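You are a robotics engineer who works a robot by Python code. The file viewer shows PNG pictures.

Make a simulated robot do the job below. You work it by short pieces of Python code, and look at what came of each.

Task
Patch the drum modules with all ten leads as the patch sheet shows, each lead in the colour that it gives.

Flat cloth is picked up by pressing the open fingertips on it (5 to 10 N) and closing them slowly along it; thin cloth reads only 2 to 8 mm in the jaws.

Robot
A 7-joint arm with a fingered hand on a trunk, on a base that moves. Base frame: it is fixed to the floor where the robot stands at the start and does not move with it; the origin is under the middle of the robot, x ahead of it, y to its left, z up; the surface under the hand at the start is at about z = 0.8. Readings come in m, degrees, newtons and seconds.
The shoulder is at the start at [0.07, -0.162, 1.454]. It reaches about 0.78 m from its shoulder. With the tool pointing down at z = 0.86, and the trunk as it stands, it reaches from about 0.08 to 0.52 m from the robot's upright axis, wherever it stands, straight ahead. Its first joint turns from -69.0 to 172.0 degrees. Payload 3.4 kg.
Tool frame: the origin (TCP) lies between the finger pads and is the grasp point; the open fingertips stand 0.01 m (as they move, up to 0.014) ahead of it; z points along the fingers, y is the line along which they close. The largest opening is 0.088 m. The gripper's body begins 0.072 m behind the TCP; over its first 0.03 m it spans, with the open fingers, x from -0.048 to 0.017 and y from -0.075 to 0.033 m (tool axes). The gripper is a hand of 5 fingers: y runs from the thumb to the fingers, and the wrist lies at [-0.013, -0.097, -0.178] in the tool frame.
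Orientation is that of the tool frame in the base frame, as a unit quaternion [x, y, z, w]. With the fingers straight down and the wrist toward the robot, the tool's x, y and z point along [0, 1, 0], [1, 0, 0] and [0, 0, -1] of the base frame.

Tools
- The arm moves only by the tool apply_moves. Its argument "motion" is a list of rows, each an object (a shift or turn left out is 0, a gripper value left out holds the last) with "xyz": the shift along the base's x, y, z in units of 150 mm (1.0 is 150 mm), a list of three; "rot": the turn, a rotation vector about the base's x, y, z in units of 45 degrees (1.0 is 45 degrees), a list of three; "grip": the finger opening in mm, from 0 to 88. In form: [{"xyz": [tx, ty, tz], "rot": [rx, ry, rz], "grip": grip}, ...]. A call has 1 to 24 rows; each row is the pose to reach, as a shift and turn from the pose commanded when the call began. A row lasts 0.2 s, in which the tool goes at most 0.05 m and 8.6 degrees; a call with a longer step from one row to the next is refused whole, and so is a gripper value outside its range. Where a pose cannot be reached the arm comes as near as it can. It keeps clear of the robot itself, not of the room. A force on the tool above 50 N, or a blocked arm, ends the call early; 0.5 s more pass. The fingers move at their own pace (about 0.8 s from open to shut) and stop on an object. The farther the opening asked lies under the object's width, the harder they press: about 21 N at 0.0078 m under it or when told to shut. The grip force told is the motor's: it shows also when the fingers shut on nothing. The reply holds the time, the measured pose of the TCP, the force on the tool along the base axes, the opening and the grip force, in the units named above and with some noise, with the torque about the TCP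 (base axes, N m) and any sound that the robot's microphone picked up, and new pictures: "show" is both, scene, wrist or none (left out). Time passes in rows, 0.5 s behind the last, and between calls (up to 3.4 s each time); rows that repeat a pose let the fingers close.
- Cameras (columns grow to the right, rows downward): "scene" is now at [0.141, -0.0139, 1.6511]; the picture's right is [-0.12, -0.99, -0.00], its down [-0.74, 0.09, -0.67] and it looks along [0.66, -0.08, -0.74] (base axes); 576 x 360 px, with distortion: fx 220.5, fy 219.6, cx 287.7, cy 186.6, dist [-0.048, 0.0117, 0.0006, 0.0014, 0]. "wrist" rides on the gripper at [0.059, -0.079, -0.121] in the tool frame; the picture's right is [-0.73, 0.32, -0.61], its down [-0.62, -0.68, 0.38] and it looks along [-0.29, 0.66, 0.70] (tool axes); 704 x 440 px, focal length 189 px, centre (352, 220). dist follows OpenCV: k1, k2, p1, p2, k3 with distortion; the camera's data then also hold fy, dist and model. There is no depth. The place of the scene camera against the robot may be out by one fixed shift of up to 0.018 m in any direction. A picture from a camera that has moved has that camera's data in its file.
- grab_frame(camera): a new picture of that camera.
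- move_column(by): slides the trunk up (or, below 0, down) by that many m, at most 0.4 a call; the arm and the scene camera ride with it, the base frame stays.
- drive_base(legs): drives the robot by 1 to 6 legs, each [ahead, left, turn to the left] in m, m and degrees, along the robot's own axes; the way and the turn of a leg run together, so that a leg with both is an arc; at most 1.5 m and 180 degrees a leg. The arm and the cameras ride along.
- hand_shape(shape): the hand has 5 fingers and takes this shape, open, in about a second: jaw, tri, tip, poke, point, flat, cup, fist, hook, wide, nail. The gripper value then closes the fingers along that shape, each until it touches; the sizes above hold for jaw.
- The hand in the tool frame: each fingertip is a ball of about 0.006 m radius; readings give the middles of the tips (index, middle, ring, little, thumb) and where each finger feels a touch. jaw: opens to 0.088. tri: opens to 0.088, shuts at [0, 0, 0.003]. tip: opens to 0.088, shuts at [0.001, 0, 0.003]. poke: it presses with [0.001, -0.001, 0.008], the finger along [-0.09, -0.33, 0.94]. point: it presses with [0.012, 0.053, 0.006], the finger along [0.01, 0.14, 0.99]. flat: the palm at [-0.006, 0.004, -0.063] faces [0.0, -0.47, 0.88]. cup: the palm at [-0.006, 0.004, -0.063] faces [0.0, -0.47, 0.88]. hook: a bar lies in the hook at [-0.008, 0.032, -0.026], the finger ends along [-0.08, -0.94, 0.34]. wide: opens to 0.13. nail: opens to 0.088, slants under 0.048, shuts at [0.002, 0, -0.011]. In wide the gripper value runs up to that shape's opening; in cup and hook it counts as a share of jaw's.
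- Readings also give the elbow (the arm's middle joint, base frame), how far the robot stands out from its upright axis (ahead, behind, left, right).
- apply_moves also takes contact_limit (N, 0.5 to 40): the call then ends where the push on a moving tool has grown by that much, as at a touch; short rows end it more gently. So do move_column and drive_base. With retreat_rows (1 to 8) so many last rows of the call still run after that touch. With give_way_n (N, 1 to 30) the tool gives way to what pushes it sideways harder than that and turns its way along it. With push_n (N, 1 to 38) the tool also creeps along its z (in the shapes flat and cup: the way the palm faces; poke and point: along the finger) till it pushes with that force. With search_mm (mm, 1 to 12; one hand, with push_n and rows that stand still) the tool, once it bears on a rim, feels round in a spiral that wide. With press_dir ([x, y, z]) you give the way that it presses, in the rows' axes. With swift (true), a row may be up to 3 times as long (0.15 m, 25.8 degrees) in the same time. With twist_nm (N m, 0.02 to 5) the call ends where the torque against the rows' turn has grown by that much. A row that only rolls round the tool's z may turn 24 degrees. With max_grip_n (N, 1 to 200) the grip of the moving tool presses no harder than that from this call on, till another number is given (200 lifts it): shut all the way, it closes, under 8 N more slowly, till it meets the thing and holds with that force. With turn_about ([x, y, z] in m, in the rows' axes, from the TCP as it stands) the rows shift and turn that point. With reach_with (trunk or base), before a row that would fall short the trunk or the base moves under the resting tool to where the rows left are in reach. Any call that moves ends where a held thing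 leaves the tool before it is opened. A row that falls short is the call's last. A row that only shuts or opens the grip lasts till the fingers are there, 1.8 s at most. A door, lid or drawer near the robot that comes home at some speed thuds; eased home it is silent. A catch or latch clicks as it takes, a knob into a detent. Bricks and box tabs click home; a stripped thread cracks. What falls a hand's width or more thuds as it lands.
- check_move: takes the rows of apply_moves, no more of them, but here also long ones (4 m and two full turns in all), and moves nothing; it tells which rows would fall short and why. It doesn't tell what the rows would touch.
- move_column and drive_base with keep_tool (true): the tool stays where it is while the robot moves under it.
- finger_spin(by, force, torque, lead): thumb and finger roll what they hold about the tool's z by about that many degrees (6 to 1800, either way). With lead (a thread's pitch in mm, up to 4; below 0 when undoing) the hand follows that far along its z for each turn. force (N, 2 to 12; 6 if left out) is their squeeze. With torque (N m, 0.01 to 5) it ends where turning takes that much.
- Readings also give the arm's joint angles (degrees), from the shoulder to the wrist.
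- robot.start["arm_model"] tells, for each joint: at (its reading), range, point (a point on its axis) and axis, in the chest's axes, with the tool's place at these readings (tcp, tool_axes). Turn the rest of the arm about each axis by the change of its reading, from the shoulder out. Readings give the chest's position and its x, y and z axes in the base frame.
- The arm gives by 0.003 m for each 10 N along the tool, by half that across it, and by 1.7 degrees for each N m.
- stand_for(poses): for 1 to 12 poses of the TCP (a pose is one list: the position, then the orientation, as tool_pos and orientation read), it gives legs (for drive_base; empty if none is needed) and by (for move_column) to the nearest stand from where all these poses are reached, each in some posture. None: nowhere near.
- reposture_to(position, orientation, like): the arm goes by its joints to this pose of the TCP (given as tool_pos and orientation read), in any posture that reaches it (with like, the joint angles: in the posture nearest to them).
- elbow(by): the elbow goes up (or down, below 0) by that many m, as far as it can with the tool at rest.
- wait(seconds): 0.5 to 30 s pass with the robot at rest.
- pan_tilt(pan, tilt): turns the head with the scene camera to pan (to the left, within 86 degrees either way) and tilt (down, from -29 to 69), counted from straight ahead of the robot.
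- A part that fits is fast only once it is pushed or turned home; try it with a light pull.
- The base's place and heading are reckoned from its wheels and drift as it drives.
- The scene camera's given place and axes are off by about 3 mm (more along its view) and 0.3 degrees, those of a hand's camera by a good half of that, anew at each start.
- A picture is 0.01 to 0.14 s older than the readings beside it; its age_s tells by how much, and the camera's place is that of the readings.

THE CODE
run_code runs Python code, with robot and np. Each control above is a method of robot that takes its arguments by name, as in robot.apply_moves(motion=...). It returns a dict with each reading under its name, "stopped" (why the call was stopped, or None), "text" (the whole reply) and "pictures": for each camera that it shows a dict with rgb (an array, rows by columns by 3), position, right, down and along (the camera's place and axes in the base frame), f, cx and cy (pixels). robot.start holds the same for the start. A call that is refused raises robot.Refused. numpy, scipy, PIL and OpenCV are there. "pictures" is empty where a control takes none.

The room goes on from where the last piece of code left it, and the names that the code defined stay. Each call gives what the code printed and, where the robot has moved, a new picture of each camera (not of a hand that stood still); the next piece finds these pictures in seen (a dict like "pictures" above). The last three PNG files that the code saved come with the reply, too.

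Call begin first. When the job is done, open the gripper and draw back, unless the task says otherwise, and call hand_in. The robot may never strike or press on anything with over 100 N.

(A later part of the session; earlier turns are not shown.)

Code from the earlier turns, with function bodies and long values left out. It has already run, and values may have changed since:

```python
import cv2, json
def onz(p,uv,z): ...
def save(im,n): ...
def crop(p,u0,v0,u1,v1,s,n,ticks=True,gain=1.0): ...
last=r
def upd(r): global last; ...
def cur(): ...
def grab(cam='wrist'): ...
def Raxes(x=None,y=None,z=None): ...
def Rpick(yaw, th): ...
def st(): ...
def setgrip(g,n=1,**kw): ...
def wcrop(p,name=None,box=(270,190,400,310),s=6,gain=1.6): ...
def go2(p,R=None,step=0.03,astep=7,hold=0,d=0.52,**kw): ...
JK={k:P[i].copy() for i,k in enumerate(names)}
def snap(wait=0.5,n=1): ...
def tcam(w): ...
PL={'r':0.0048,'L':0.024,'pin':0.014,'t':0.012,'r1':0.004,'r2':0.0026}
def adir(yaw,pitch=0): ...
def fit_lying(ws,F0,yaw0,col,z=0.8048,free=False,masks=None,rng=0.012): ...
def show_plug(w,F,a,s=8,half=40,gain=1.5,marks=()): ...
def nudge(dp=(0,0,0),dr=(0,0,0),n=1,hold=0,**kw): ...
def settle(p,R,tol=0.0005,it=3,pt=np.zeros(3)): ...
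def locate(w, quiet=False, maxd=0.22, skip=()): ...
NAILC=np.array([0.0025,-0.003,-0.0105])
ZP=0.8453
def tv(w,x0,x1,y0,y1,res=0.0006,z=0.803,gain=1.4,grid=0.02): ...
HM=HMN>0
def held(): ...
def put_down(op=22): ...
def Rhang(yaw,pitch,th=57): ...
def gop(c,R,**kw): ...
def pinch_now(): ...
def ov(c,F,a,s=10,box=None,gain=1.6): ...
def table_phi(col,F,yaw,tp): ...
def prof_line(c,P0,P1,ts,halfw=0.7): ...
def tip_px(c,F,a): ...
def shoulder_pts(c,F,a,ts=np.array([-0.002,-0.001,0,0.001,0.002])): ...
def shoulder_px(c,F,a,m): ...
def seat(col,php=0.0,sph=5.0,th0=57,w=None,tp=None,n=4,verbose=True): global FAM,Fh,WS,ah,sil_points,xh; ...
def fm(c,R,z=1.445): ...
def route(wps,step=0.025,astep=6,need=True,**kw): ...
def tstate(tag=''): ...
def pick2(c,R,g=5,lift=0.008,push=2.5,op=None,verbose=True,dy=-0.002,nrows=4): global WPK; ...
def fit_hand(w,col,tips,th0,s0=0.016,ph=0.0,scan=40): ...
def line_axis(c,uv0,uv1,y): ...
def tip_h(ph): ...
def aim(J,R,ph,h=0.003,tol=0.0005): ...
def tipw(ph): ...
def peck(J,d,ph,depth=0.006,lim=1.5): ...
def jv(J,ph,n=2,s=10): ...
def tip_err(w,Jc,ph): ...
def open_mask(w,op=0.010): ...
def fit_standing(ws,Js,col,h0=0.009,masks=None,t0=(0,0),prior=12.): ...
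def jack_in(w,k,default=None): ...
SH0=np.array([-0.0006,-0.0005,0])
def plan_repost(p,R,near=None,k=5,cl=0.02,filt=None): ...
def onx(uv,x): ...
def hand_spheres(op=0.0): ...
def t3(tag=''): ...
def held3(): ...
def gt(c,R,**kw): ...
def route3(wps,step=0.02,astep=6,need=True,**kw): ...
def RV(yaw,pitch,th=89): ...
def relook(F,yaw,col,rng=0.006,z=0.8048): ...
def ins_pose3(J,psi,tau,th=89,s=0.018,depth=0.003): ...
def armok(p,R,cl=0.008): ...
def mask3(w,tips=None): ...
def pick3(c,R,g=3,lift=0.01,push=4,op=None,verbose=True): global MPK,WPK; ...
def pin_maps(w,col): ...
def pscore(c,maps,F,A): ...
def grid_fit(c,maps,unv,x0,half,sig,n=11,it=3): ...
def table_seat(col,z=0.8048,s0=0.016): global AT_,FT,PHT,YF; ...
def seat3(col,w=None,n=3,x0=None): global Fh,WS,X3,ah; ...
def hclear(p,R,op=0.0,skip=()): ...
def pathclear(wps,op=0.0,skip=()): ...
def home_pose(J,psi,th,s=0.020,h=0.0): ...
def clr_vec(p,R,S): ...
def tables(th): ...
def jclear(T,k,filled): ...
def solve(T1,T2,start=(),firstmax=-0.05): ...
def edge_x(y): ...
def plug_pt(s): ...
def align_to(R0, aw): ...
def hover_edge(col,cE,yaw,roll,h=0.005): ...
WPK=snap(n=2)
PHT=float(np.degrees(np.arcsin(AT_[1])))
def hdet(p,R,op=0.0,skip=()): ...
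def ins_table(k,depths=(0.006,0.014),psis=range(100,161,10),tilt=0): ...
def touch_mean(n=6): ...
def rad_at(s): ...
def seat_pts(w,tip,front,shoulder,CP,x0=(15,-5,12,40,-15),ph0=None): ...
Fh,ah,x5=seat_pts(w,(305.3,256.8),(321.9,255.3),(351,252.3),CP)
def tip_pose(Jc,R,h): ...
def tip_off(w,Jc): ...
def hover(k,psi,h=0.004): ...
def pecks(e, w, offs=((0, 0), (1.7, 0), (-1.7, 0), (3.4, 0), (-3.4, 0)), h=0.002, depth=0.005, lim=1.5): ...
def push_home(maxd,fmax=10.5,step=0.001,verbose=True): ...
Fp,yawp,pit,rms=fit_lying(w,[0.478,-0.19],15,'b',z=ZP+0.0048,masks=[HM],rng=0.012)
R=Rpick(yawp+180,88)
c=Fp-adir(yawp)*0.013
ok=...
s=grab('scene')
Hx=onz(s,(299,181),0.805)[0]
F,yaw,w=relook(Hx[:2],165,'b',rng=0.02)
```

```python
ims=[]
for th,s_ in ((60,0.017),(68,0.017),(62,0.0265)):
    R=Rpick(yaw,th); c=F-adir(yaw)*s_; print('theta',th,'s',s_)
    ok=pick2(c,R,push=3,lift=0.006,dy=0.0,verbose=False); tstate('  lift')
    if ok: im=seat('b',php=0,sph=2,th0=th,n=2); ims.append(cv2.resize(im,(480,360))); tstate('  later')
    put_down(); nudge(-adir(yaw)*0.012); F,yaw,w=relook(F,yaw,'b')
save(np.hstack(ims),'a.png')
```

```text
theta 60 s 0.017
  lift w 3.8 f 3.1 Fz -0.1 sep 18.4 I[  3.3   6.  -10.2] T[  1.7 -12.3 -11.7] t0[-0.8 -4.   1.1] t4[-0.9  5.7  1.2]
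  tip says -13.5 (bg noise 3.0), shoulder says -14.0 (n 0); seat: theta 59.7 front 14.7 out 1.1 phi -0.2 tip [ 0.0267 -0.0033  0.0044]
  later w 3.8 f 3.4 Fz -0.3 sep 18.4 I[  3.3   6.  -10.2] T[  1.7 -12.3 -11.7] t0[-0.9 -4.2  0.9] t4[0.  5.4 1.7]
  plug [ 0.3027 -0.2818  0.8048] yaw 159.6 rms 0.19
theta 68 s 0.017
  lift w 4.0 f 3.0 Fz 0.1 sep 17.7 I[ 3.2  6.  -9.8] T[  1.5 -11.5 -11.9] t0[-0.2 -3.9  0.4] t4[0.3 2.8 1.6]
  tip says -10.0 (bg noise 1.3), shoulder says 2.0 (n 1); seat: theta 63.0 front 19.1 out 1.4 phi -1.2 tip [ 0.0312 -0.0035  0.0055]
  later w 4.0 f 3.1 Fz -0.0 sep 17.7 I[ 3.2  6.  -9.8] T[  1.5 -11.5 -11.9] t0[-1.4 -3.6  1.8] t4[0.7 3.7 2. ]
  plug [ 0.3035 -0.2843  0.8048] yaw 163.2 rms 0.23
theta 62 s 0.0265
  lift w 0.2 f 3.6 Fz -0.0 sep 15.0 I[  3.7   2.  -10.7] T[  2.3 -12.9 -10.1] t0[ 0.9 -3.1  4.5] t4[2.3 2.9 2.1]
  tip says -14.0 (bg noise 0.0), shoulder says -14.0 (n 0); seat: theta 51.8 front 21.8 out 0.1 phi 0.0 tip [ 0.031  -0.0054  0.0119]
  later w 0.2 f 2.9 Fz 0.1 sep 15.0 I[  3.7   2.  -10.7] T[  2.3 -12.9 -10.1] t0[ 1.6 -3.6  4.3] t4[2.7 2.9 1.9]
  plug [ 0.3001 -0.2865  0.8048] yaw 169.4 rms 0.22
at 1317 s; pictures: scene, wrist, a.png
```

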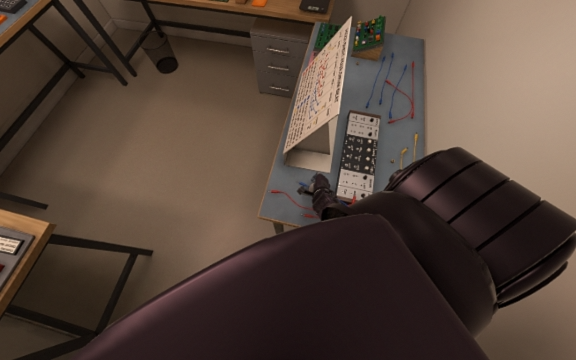

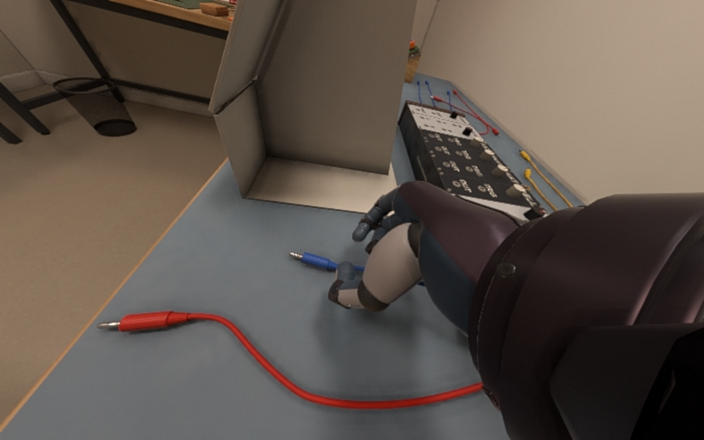

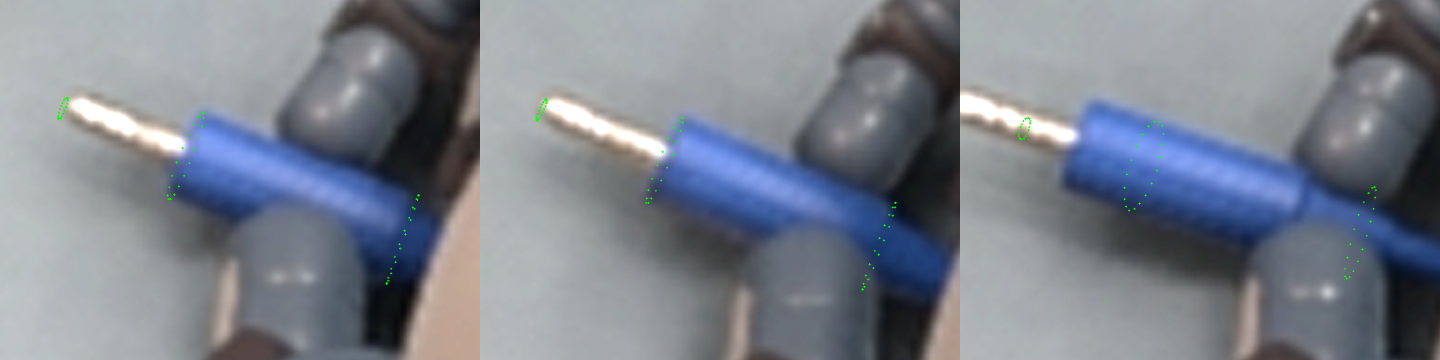

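```python
src=open('lib22.py').read().replace('np.arange(11,24.1,0.5)','np.arange(11,34.1,0.5)').replace('+[(-q,t,1) for q in (0.027,0.030) for t in (-0.0015,0.0015)]','+[(-q,t,0.5) for q in (0.014,0.018,0.027,0.030) for t in (-0.0015,0.0015)]')
open('lib22.py','w').write(src); exec(src)
R=Rpick(yaw,60); c=F-adir(yaw)*0.026
ok=pick2(c,R,push=3,lift=0.006,dy=0.0,verbose=False); tstate('lift')
im0=seat('b',php=0,sph=2,th0=58,n=2)
ok=route([([0.36,-0.30,0.88],Rhang(172,15)),([0.43,-0.315,1.04],Rhang(178,45)),([0.51,-0.335,1.17],Rhang(180,62)),([0.50,-0.335,1.225],Rhang(180,65)),([0.34,-0.36,1.21],Rhang(192,65))],step=0.02); tstate(); st()
upd(robot.wait(seconds=1)); s2=grab('scene'); w=snap(n=2)
save(np.hstack([im0,cv2.resize(ov(tcam(w),Fh,ah),(640,480)),cv2.resize(crop(s2,260,90,420,230,3,None,gain=1.3),(548,480))]),'a.png')
```

```text
lift w 0.0 f 3.5 Fz -0.6 sep 15.3 I[  3.4   1.6 -10.4] T[  1.9 -13.6 -10.9] t0[ 1.9 -2.5  4.8] t4[3.6 3.4 3.8]
  tip says -2.0 (bg noise 0.8), shoulder says 0.2 (n 3); seat: theta 56.9 front 28.3 out 0.5 phi -0.8 tip [ 0.0378 -0.0066  0.0129]
   elbow by -0.045 -> [0.6704, -0.6621, 1.2507]
 w 0.0 f 3.3 Fz 0.2 sep 14.7 I[  3.7   1.  -10.7] T[  1.9 -13.6 -10.9] t0[ 2.2 -3.1  4.4] t4[4.2 3.2 5.4]
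t 1343.9 p [0.3297, -0.3586, 1.2098] F [-0.4, -0.7, 0.2] grip 0.0 3.3 J [-49.3, 19.9, 21.1, 125.1, -29.9, 29.8, 153.0] elb [0.6688, -0.6244, 1.2364] chest z 1.4452 clr 0.066
at 1347 s; pictures: scene, wrist, a.png
```

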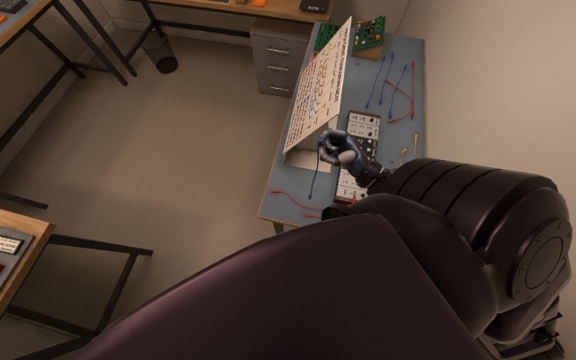

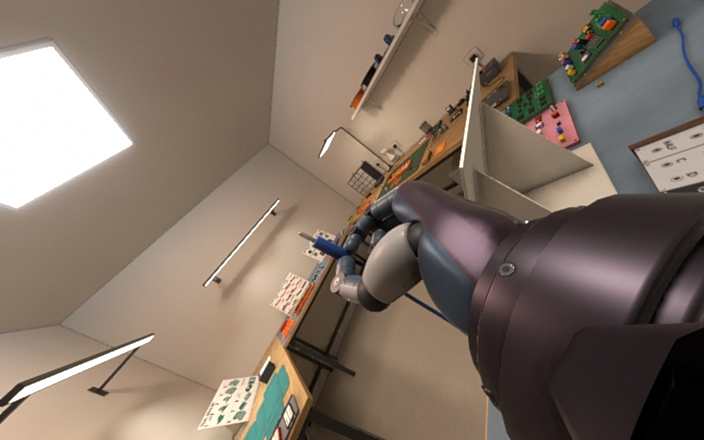

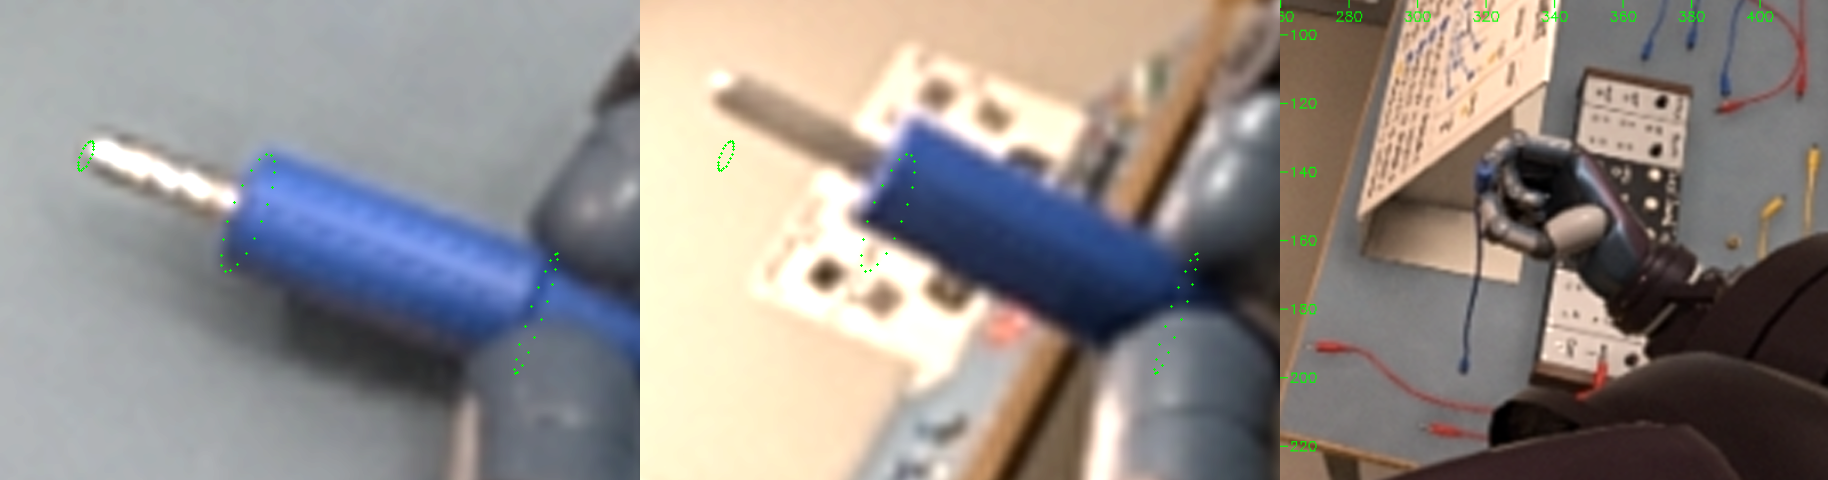

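```python
src='''
def Rn(psi,beta,th=57):
    n=adir(psi); a=adir(psi-90)*np.cos(np.radians(beta))+np.array([0,0,np.sin(np.radians(beta))]); t=np.radians(th)
    return Raxes(x=a*np.sin(t)-n*np.cos(t),z=a*np.cos(t)+n*np.sin(t))
'''
open('lib34.py','w').write(src); exec(src)
print(onz(s2,(313,198),0.868),pinch_now())
J=JK['BO']
wps=[([0.338,-0.362,1.145],Rhang(190,68)),([0.37,-0.315,1.115],Rn(172,85,70)),([0.41,-0.255,1.07],Rn(150,65,68)),([0.44,-0.215,1.005],Rn(135,15,66)),([0.455,-0.195,0.96],Rn(128,-40,66)),(J+[0,0,0.075],Rn(125,-90,66))]
for c_,R_ in wps:
    ok=route([(c_,R_)],step=0.015,astep=6); tstate(str(np.round(c_,2))+str(np.round(last['joint angles'])))
    if not ok: break
st(); im=seat('b',php=0,sph=2,th0=68,n=3); s2=grab('scene')
save(np.hstack([im,cv2.resize(crop(s2,260,90,420,230,3,None,gain=1.3),(548,480))]),'a.png')
```

```text
[[ 0.3581 -0.363   0.868 ]] [ 0.3411 -0.36    1.2107]
[ 0.34 -0.36  1.14][-42.  13.  17. 109. -28.  41. 144.] w 0.0 f 3.2 Fz -0.3 sep 14.4 I[  3.5   0.7 -10.9] T[  1.9 -13.6 -10.9] t0[ 2.2 -2.5  4. ] t4[4.4 3.8 5. ]
[ 0.37 -0.32  1.12][-37.   6.  20.  99. -10.  41. 132.] w 0.0 f 3.2 Fz 0.0 sep 13.6 I[  3.5   0.7 -10.9] T[  1.9 -12.8 -11.2] t0[ 1.9 -2.9  5. ] t4[3.1 2.6 4.8]
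STOP at [0.41, -0.255, 1.07] stopped in row 5: the held thing left the tool; the commanded pose is now the measured one False
t 1353.8 p [0.3817, -0.2794, 1.0941] F [-0.3, -0.7, 0.5] grip 0.0 3.3 J [-38.8, 22.5, 0.4, 97.3, 46.2, 42.3, 93.8] elb [0.6391, -0.5873, 1.2061] chest z 1.4448 clr 0.085 stopped in row 5: the held thing left the tool; the commanded pose is now the measured one
[ 0.41 -0.26  1.07][-39.  22.   0.  97.  46.  42.  94.] w 0.0 f 3.3 Fz 0.5 sep 10.9 I[  4.1   1.  -12.6] T[  2.   -9.7 -12.2]
t 1353.8 p [0.3817, -0.2794, 1.0941] F [-0.3, -0.7, 0.5] grip 0.0 3.3 J [-38.8, 22.5, 0.4, 97.3, 46.2, 42.3, 93.8] elb [0.6391, -0.5873, 1.2061] chest z 1.4448 clr 0.085 stopped in row 5: the held thing left the tool; the commanded pose is now the measured one
  tip says -3.0 (bg noise 6.7), shoulder says -14.0 (n 0); seat: theta 41.1 front 10.3 out -2.8 phi -1.0 tip [ 0.0211 -0.0049  0.0042]
at 1362 s; pictures: scene, wrist, a.png
```

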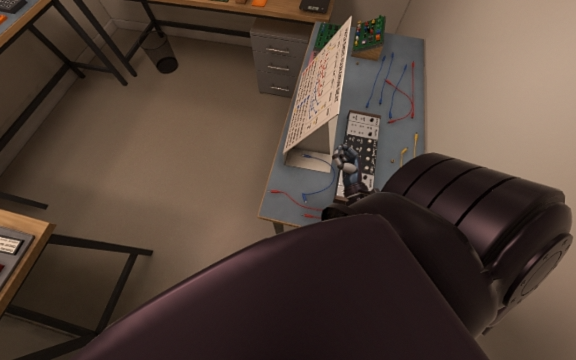

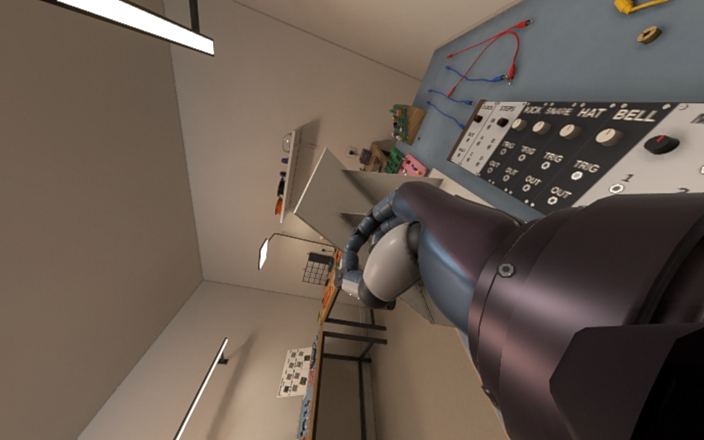

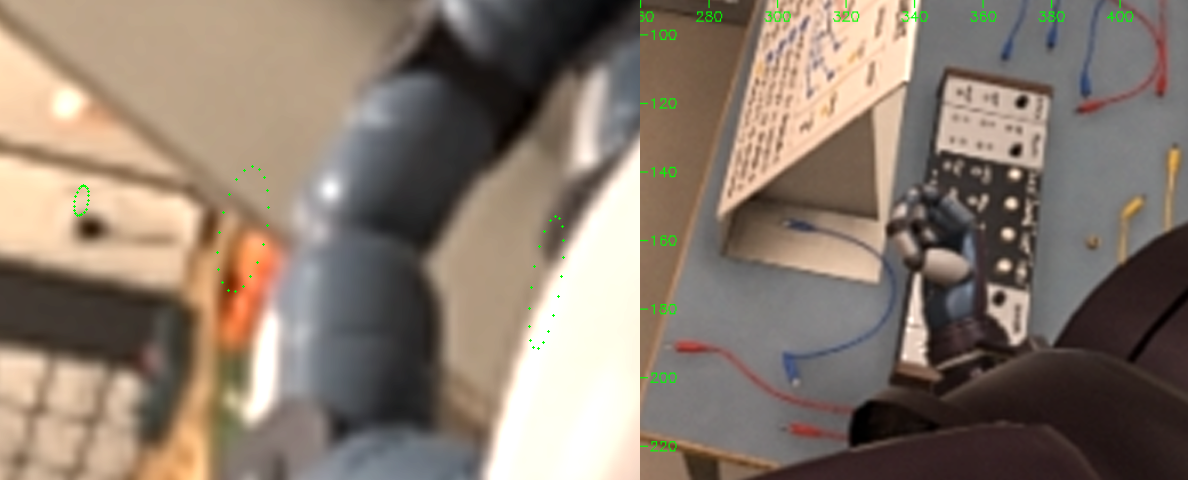

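```python
setgrip(20)
Bx=onz(s2,(305,200),0.805)[0]; print(Bx)
route([([0.39,-0.31,1.03],Rhang(190,30)),([0.36,-0.33,0.93],Rpick(220,70)),(np.r_[Bx[:2]+[0.0,0.03],0.86],Rpick(270,85))],need=False); st()
F,yaw,w=relook(Bx[:2],290,'b',rng=0.02)
save(np.hstack([show_plug(w,F,adir(yaw),s=6),cv2.resize(tv(w,0.22,0.46,-0.44,-0.20,res=0.0005),(480,480))]),'a.png')
```

```text
[ 0.3321 -0.3564  0.805 ]
t 1370.4 p [0.3281, -0.3249, 0.8464] F [-0.1, 0.7, 0.2] grip 0.0201 0.0 J [27.2, 52.1, -92.8, 71.9, 7.2, 9.2, 46.6] elb [0.5451, -0.3339, 1.2561] chest z 1.4453 clr 0.086 
  plug [ 0.336  -0.3551  0.8048] yaw 297.8 rms 0.23
at 1371 s; pictures: scene, wrist, a.png
```

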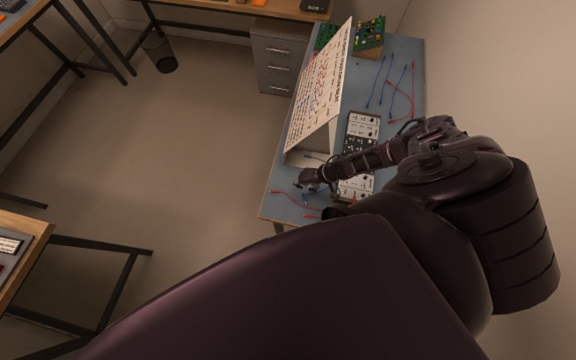

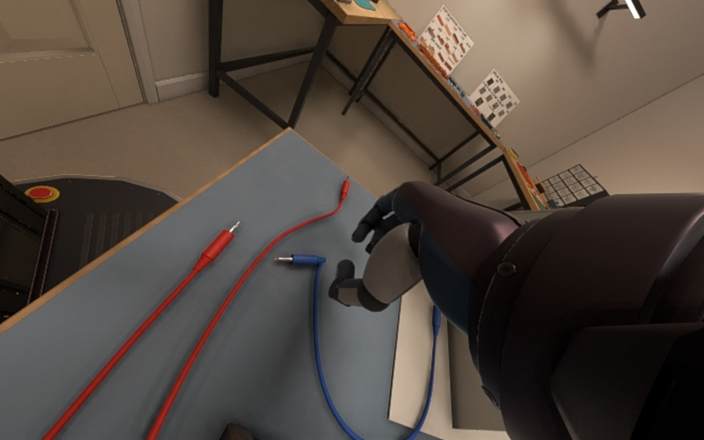

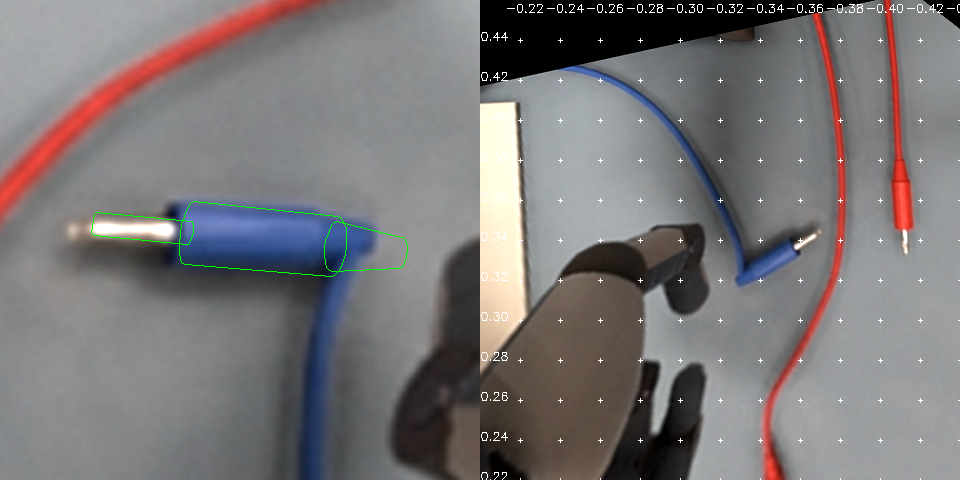

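```python
def pick4(c,R,g=5,lift=0.008,push=3,op=None,dy=0.0):
    global WPK,TPK
    pt=np.array(c)-R.apply([0.002,dy,-0.0082])
    go2(pt+[0,0,0.014],R,grip=op); settle(pt+[0,0,0.007],R,tol=0.0007,it=2)
    r=nudge([0,0,-0.011],n=5,contact_limit=2.5)
    upd(robot.apply_moves(motion=[{}]*4,push_n=push,press_dir=[0,0,-1]))
    upd(robot.apply_moves(motion=[{'grip':0}]*4,push_n=push,press_dir=[0,0,-1],max_grip_n=g))
    nudge([0,0,0.0003*push],hold=1); WPK=snap(n=2); TPK=np.array(last['fingertips'])[[0,4]]
    r=nudge([0,0,lift],n=max(3,int(lift/0.005)),hold=2); tstate('  lift')
    return r['stopped'] is None and held()
F=F+adir(yaw)*0.0015; yaw=300
R=Rpick(yaw-4,84); c=F-adir(yaw)*0.0155
ok=pick4(c,R,lift=0.008); st()
im=seat('b',php=0,sph=2,th0=84,n=2)
save(np.hstack([cv2.resize(wcrop(WPK,None,box=(305,215,385,275),s=8),(640,480)),im]),'a.png')
```

```text
lift w 5.3 f 5.2 Fz -0.2 sep 18.8 I[  3.    6.8 -11.6] T[  1.6 -11.9 -12.8] t0[-1.4 -4.6  0.8] t4[-0.3  4.6  2.3]
t 1380.6 p [0.3292, -0.3413, 0.8024] F [-0.5, 1.2, -0.4] grip 0.0053 5.2 J [34.1, 37.5, -109.5, 45.6, -3.9, 32.5, 46.4] elb [0.4681, -0.3415, 1.2224] chest z 1.4461 clr 0.068 
  tip says 1.8 (bg noise 2.0), shoulder says -14.0 (n 0); seat: theta 69.2 front 17.6 out 2.4 phi 0.8 tip [ 0.031  -0.0021  0.0013]
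at 1383 s; pictures: scene, wrist, a.png
```

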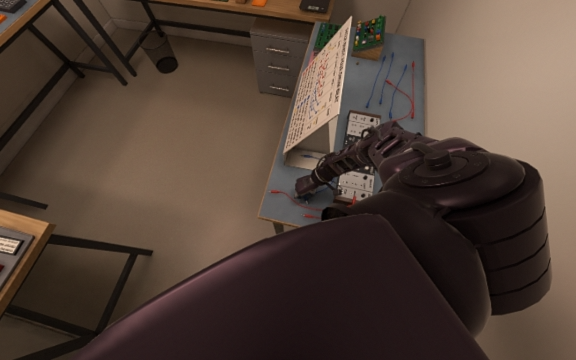

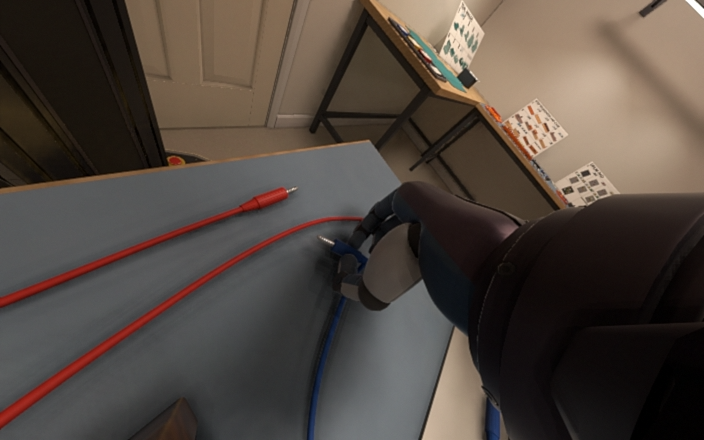

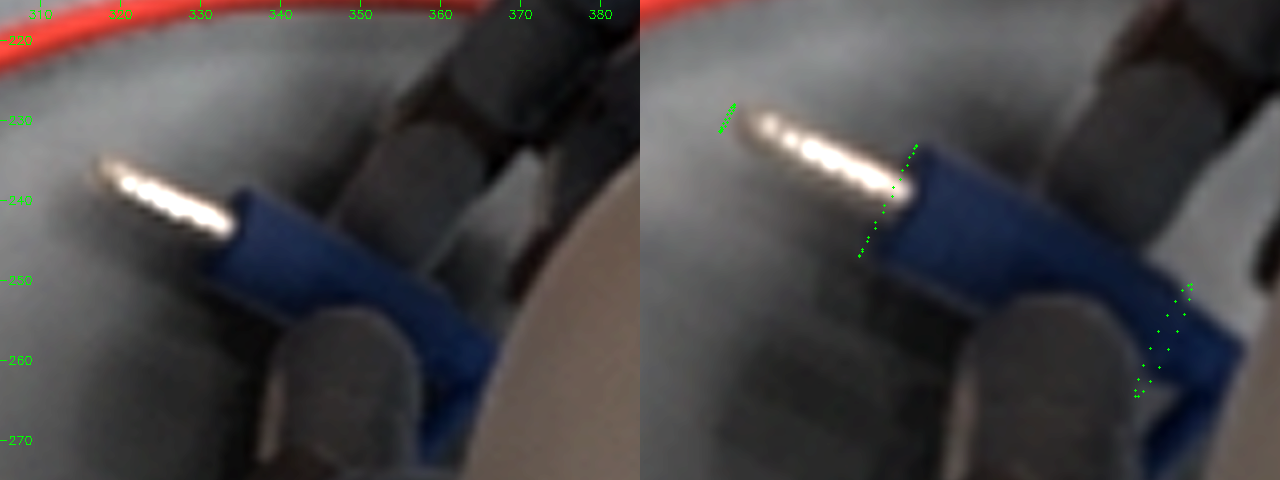

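```python
import os
import re
src={}
for i in range(1,35):
    t=open(f'lib{i}.py').read()
    parts=re.split(r'\n(?=def )','\n'+t)
    for p in parts:
        m=re.match(r'def (\w+)',p)
        if m: src[m.group(1)]=(i,p)
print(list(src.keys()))
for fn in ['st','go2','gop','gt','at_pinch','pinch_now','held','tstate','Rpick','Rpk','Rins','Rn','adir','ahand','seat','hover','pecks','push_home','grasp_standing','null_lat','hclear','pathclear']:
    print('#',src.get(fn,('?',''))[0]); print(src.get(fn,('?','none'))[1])
```

```text
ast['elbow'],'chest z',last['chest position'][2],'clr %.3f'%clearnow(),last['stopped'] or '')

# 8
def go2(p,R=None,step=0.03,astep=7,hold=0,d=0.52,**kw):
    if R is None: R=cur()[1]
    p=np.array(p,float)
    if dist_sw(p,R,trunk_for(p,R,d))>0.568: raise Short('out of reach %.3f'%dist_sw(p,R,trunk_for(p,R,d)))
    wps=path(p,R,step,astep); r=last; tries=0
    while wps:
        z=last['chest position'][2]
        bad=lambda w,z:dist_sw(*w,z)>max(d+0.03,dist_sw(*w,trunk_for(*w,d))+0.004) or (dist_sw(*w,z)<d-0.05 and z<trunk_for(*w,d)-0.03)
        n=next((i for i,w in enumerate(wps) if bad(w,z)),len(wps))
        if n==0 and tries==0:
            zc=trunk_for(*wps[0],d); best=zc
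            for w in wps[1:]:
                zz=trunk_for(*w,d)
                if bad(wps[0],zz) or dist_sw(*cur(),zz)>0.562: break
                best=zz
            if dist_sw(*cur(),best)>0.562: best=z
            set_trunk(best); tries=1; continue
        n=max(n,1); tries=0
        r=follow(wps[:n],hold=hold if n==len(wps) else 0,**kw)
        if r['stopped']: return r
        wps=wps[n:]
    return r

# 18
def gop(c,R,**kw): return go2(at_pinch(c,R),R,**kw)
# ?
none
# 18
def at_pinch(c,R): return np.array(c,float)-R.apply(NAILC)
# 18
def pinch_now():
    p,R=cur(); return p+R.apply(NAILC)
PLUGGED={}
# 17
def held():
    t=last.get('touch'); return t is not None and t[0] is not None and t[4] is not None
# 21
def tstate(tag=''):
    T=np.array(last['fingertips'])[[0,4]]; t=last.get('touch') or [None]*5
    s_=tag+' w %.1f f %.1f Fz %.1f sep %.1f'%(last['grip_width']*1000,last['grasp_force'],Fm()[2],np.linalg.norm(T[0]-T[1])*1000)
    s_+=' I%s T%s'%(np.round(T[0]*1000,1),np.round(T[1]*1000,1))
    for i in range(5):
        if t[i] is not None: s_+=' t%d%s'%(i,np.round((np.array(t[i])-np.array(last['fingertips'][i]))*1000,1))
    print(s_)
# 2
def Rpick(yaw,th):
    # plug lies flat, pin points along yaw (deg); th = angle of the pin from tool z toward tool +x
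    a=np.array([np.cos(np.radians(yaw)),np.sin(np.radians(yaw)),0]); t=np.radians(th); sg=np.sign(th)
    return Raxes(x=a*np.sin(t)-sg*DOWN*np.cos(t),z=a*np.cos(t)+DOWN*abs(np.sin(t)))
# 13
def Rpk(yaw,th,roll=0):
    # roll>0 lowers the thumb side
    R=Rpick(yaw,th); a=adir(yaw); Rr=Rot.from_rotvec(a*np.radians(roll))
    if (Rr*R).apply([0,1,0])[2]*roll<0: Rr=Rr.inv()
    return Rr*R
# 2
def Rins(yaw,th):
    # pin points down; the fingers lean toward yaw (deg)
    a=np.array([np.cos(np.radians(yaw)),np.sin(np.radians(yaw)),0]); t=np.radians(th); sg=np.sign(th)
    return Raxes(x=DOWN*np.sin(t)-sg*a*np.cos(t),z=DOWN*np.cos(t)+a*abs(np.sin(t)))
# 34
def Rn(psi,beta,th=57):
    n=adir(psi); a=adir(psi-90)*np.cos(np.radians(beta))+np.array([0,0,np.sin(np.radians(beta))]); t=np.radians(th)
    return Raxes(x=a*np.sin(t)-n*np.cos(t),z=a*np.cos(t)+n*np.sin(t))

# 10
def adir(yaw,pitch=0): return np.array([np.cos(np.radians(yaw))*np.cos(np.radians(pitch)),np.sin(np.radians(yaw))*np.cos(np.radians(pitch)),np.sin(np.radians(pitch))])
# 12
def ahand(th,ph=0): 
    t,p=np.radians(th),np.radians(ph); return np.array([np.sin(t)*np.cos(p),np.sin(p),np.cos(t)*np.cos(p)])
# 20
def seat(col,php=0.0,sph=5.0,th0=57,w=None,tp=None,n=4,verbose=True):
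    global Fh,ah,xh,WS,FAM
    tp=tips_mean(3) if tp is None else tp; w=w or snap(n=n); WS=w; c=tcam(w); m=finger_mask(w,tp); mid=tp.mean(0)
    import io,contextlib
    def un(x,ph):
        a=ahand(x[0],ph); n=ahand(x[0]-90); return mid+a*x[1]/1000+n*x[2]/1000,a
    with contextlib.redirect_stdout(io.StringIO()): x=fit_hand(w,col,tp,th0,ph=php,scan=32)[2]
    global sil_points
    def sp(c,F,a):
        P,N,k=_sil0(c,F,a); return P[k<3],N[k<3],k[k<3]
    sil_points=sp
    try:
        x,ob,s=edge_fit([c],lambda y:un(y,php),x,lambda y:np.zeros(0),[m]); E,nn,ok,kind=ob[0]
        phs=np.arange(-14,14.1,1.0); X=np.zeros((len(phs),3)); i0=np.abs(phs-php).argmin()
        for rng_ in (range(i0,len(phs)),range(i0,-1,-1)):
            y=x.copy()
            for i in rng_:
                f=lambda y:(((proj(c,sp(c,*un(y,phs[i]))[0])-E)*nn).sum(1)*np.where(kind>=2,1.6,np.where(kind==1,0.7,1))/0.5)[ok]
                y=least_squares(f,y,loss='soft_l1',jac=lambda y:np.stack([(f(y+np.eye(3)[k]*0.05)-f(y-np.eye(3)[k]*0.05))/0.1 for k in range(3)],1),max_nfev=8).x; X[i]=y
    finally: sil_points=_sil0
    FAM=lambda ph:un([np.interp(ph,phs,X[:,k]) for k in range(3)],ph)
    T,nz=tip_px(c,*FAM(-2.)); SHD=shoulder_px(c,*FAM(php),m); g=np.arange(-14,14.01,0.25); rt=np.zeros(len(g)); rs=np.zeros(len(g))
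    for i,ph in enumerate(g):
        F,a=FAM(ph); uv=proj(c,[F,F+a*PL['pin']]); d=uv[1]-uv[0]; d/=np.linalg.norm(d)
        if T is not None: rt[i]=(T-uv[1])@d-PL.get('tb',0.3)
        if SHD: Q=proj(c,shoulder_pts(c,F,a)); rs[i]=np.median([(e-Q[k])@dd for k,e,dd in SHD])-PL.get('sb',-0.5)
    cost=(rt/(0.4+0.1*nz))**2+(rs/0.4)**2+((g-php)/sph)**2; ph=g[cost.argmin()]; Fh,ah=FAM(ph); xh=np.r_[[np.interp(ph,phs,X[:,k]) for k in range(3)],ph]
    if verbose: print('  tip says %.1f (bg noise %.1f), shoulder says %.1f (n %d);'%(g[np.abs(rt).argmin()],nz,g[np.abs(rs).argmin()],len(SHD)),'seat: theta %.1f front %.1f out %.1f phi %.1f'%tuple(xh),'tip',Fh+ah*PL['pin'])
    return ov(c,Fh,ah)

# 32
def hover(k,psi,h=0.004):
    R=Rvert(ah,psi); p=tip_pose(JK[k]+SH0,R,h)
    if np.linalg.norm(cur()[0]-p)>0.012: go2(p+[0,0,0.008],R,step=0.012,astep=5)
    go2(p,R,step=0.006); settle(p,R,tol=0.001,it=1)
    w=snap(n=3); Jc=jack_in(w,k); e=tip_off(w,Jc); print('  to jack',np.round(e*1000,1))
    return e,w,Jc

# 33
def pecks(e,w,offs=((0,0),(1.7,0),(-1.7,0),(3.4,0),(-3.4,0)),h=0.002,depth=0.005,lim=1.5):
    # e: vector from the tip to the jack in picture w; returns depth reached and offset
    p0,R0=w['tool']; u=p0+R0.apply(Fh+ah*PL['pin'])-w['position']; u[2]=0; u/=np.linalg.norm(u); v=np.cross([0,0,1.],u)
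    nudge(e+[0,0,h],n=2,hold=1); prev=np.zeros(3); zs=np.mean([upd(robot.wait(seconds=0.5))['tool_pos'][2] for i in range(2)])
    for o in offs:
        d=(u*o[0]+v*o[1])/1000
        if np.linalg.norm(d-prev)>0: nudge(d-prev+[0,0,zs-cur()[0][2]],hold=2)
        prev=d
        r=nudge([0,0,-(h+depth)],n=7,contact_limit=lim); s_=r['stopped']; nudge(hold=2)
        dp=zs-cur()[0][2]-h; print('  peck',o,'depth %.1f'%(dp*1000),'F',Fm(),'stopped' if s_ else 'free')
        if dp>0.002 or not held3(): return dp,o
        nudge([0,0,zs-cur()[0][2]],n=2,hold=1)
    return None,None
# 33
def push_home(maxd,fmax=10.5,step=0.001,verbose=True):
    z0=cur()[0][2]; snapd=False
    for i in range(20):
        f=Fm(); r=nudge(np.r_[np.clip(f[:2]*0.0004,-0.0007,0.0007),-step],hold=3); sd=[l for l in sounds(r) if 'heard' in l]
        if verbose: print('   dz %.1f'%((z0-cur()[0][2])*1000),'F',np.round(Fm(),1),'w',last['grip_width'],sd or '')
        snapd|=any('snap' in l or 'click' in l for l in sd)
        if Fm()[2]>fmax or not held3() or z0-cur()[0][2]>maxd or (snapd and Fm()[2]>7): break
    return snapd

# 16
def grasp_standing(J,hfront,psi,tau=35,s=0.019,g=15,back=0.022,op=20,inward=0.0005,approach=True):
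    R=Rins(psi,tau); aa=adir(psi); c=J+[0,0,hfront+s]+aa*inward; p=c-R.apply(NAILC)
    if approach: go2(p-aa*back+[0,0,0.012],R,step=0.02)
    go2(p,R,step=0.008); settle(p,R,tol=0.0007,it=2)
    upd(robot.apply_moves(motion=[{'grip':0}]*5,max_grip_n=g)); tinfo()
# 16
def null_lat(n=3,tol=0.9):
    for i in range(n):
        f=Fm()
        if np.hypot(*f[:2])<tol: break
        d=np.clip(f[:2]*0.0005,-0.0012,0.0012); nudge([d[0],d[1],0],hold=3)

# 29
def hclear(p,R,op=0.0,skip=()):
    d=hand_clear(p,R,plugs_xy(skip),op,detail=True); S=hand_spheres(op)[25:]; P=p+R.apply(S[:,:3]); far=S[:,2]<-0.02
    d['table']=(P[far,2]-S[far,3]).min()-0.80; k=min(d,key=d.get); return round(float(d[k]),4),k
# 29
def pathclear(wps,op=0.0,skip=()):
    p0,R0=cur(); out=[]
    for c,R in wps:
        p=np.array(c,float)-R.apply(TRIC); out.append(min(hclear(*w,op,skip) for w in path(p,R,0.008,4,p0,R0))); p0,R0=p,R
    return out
at 1383 s; pictures: none, as the robot has not moved
```

```python
from PIL import Image
upd(robot.wait(seconds=0.5)); tstate(); print(cur()[0], last['joint angles'] if 'joint angles' in last else list(last.keys()))
w=snap(n=3); Image.fromarray(w['rgb'].astype(np.uint8)).resize((1408,880),Image.LANCZOS).save('w.png')
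s=robot.grab_frame(camera='scene')['pictures']['scene']; Image.fromarray(s['rgb']).resize((1152,720),Image.LANCZOS).save('s.png')
print(JK); print(SH0, NAILC, PL)
```

```text
w 5.3 f 4.8 Fz -0.0 sep 18.8 I[  3.    6.8 -11.6] T[  1.6 -11.9 -12.8] t0[-1.2 -5.   0.6] t4[-0.3  4.6  1.9]
[ 0.3291 -0.3416  0.8023] [34.1, 37.5, -109.4, 45.6, -3.9, 32.6, 46.4]
{'CLK': array([0.4921, 0.0492, 0.8451]), 'HALF': array([0.458, 0.049, 0.845]), 'IN': array([0.5246, 0.0097, 0.8453]), 'A': array([0.4925, 0.0094, 0.8452]), 'C': array([0.4584, 0.009 , 0.845 ]), 'B': array([ 0.4929, -0.0248,  0.8452]), 'D': array([ 0.4589, -0.0252,  0.8451]), 'KT': array([ 0.4934, -0.0636,  0.8453]), 'KO': array([ 0.4594, -0.0639,  0.8452]), 'ST': array([ 0.4939, -0.1046,  0.8453]), 'SO': array([ 0.4599, -0.105 ,  0.8452]), 'HT': array([ 0.4944, -0.1457,  0.8454]), 'HO': array([ 0.4604, -0.1461,  0.8453]), 'BT': array([ 0.495 , -0.1868,  0.8455]), 'BO': array([ 0.4609, -0.1872,  0.8453]), 'M1': array([ 0.4955, -0.2253,  0.8455]), 'M3': array([ 0.4614, -0.2257,  0.8454]), 'M2': array([ 0.4959, -0.2594,  0.8456]), 'M4': array([ 0.4617, -0.2597,  0.8455]), 'MO': array([ 0.5279, -0.2591,  0.8457]), 'MAIN': array([ 0.4963, -0.2994,  0.8456]), 'CUE': array([ 0.4623, -0.2998,  0.8455])}
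[-0.0006 -0.0005  0.    ] [ 0.0025 -0.003  -0.0105] {'r': 0.0048, 'L': 0.024, 'pin': 0.014, 't': 0.012, 'r1': 0.004, 'r2': 0.0026}
at 1384 s; pictures: scene, wrist, w.png, s.png
```

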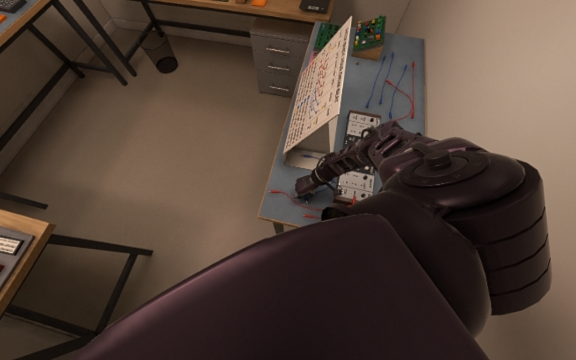

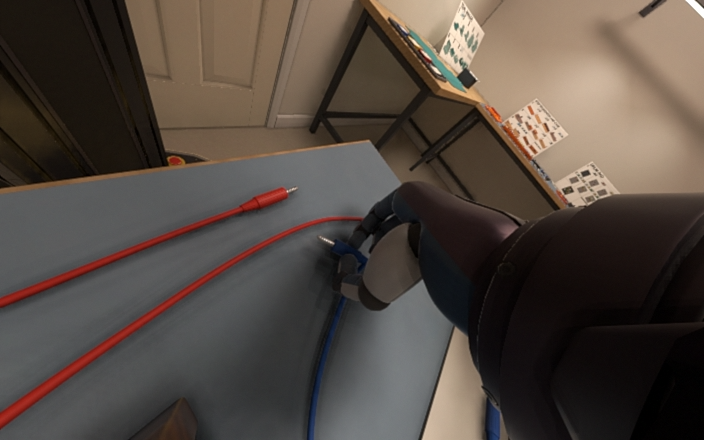

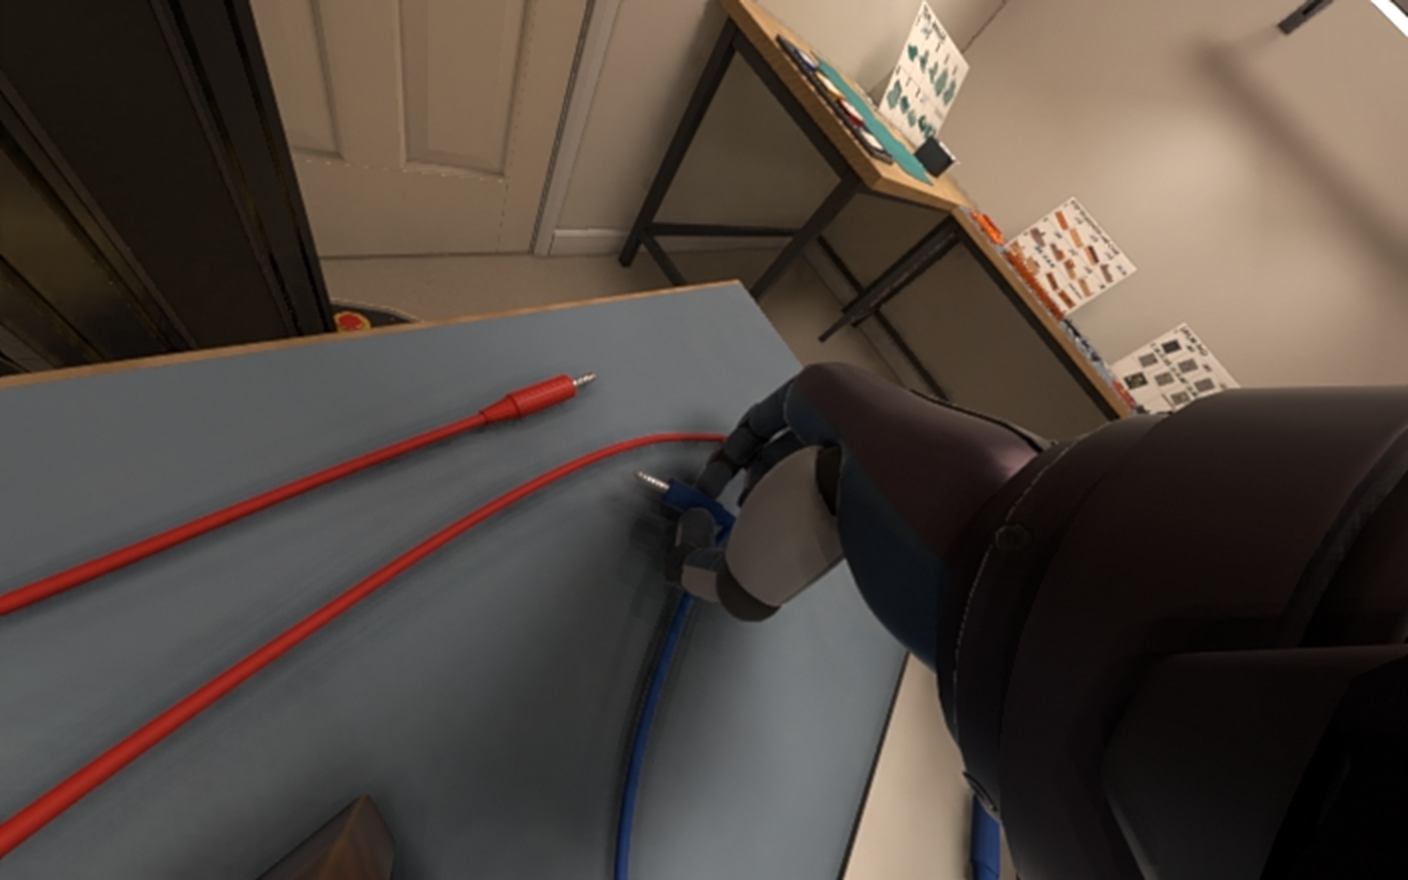

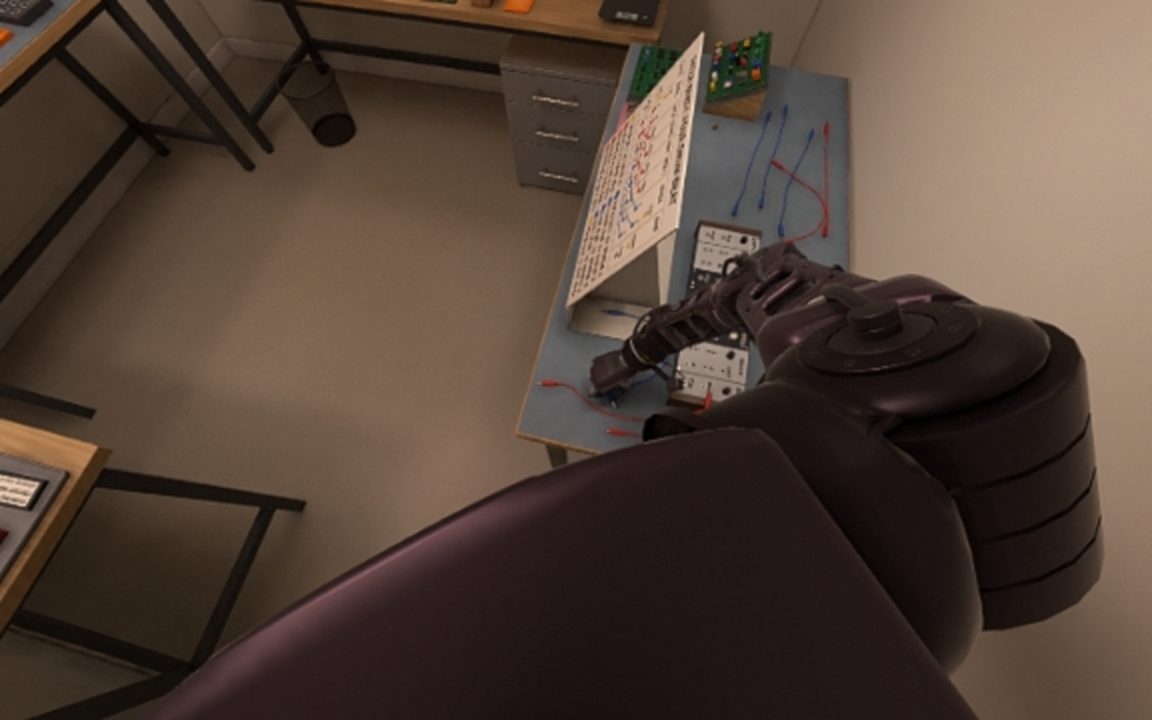

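```python
im1=table_seat('blue')
im2=seat('blue',php=PHT,sph=3,th0=82)
Image.fromarray(np.hstack([cv2.resize(im1,(640,480)),cv2.resize(im2,(640,480))])).save('o.png')
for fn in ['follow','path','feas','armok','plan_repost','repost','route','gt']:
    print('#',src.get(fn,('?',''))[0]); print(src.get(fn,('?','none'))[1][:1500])
```

```text
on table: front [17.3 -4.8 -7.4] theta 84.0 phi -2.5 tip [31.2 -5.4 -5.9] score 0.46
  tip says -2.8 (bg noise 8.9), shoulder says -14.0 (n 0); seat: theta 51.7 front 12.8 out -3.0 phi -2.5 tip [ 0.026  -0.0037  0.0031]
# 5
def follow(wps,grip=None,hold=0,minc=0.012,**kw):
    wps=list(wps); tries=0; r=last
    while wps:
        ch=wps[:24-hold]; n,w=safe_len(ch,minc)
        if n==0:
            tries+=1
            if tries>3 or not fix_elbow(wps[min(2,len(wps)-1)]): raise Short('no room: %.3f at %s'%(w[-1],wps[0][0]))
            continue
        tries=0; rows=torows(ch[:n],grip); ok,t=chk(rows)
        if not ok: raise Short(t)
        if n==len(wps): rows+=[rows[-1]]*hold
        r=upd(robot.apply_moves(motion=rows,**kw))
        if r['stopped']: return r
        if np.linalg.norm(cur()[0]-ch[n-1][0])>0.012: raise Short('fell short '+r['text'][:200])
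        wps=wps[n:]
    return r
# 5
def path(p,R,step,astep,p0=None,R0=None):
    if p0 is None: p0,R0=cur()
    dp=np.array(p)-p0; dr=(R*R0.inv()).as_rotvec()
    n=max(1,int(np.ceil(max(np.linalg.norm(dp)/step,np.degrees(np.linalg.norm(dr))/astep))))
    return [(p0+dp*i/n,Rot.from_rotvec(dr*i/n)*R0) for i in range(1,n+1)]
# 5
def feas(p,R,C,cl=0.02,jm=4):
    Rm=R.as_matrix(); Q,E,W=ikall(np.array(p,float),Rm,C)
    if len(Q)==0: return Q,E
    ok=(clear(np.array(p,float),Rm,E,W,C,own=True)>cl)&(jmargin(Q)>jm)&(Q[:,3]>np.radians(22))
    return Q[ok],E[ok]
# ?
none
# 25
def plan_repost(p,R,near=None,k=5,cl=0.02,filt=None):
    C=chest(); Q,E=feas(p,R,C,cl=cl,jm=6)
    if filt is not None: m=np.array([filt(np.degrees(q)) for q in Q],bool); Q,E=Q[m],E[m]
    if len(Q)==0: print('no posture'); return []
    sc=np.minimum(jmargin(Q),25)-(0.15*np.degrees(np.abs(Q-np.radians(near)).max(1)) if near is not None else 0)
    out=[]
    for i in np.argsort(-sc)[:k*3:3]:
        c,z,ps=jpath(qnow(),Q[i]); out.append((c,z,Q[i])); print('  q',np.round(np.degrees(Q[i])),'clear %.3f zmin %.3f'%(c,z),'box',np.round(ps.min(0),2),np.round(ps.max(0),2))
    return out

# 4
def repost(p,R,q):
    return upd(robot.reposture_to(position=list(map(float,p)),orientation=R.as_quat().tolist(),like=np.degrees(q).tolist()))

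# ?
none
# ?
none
at 1386 s; pictures: scene, wrist, o.png
```

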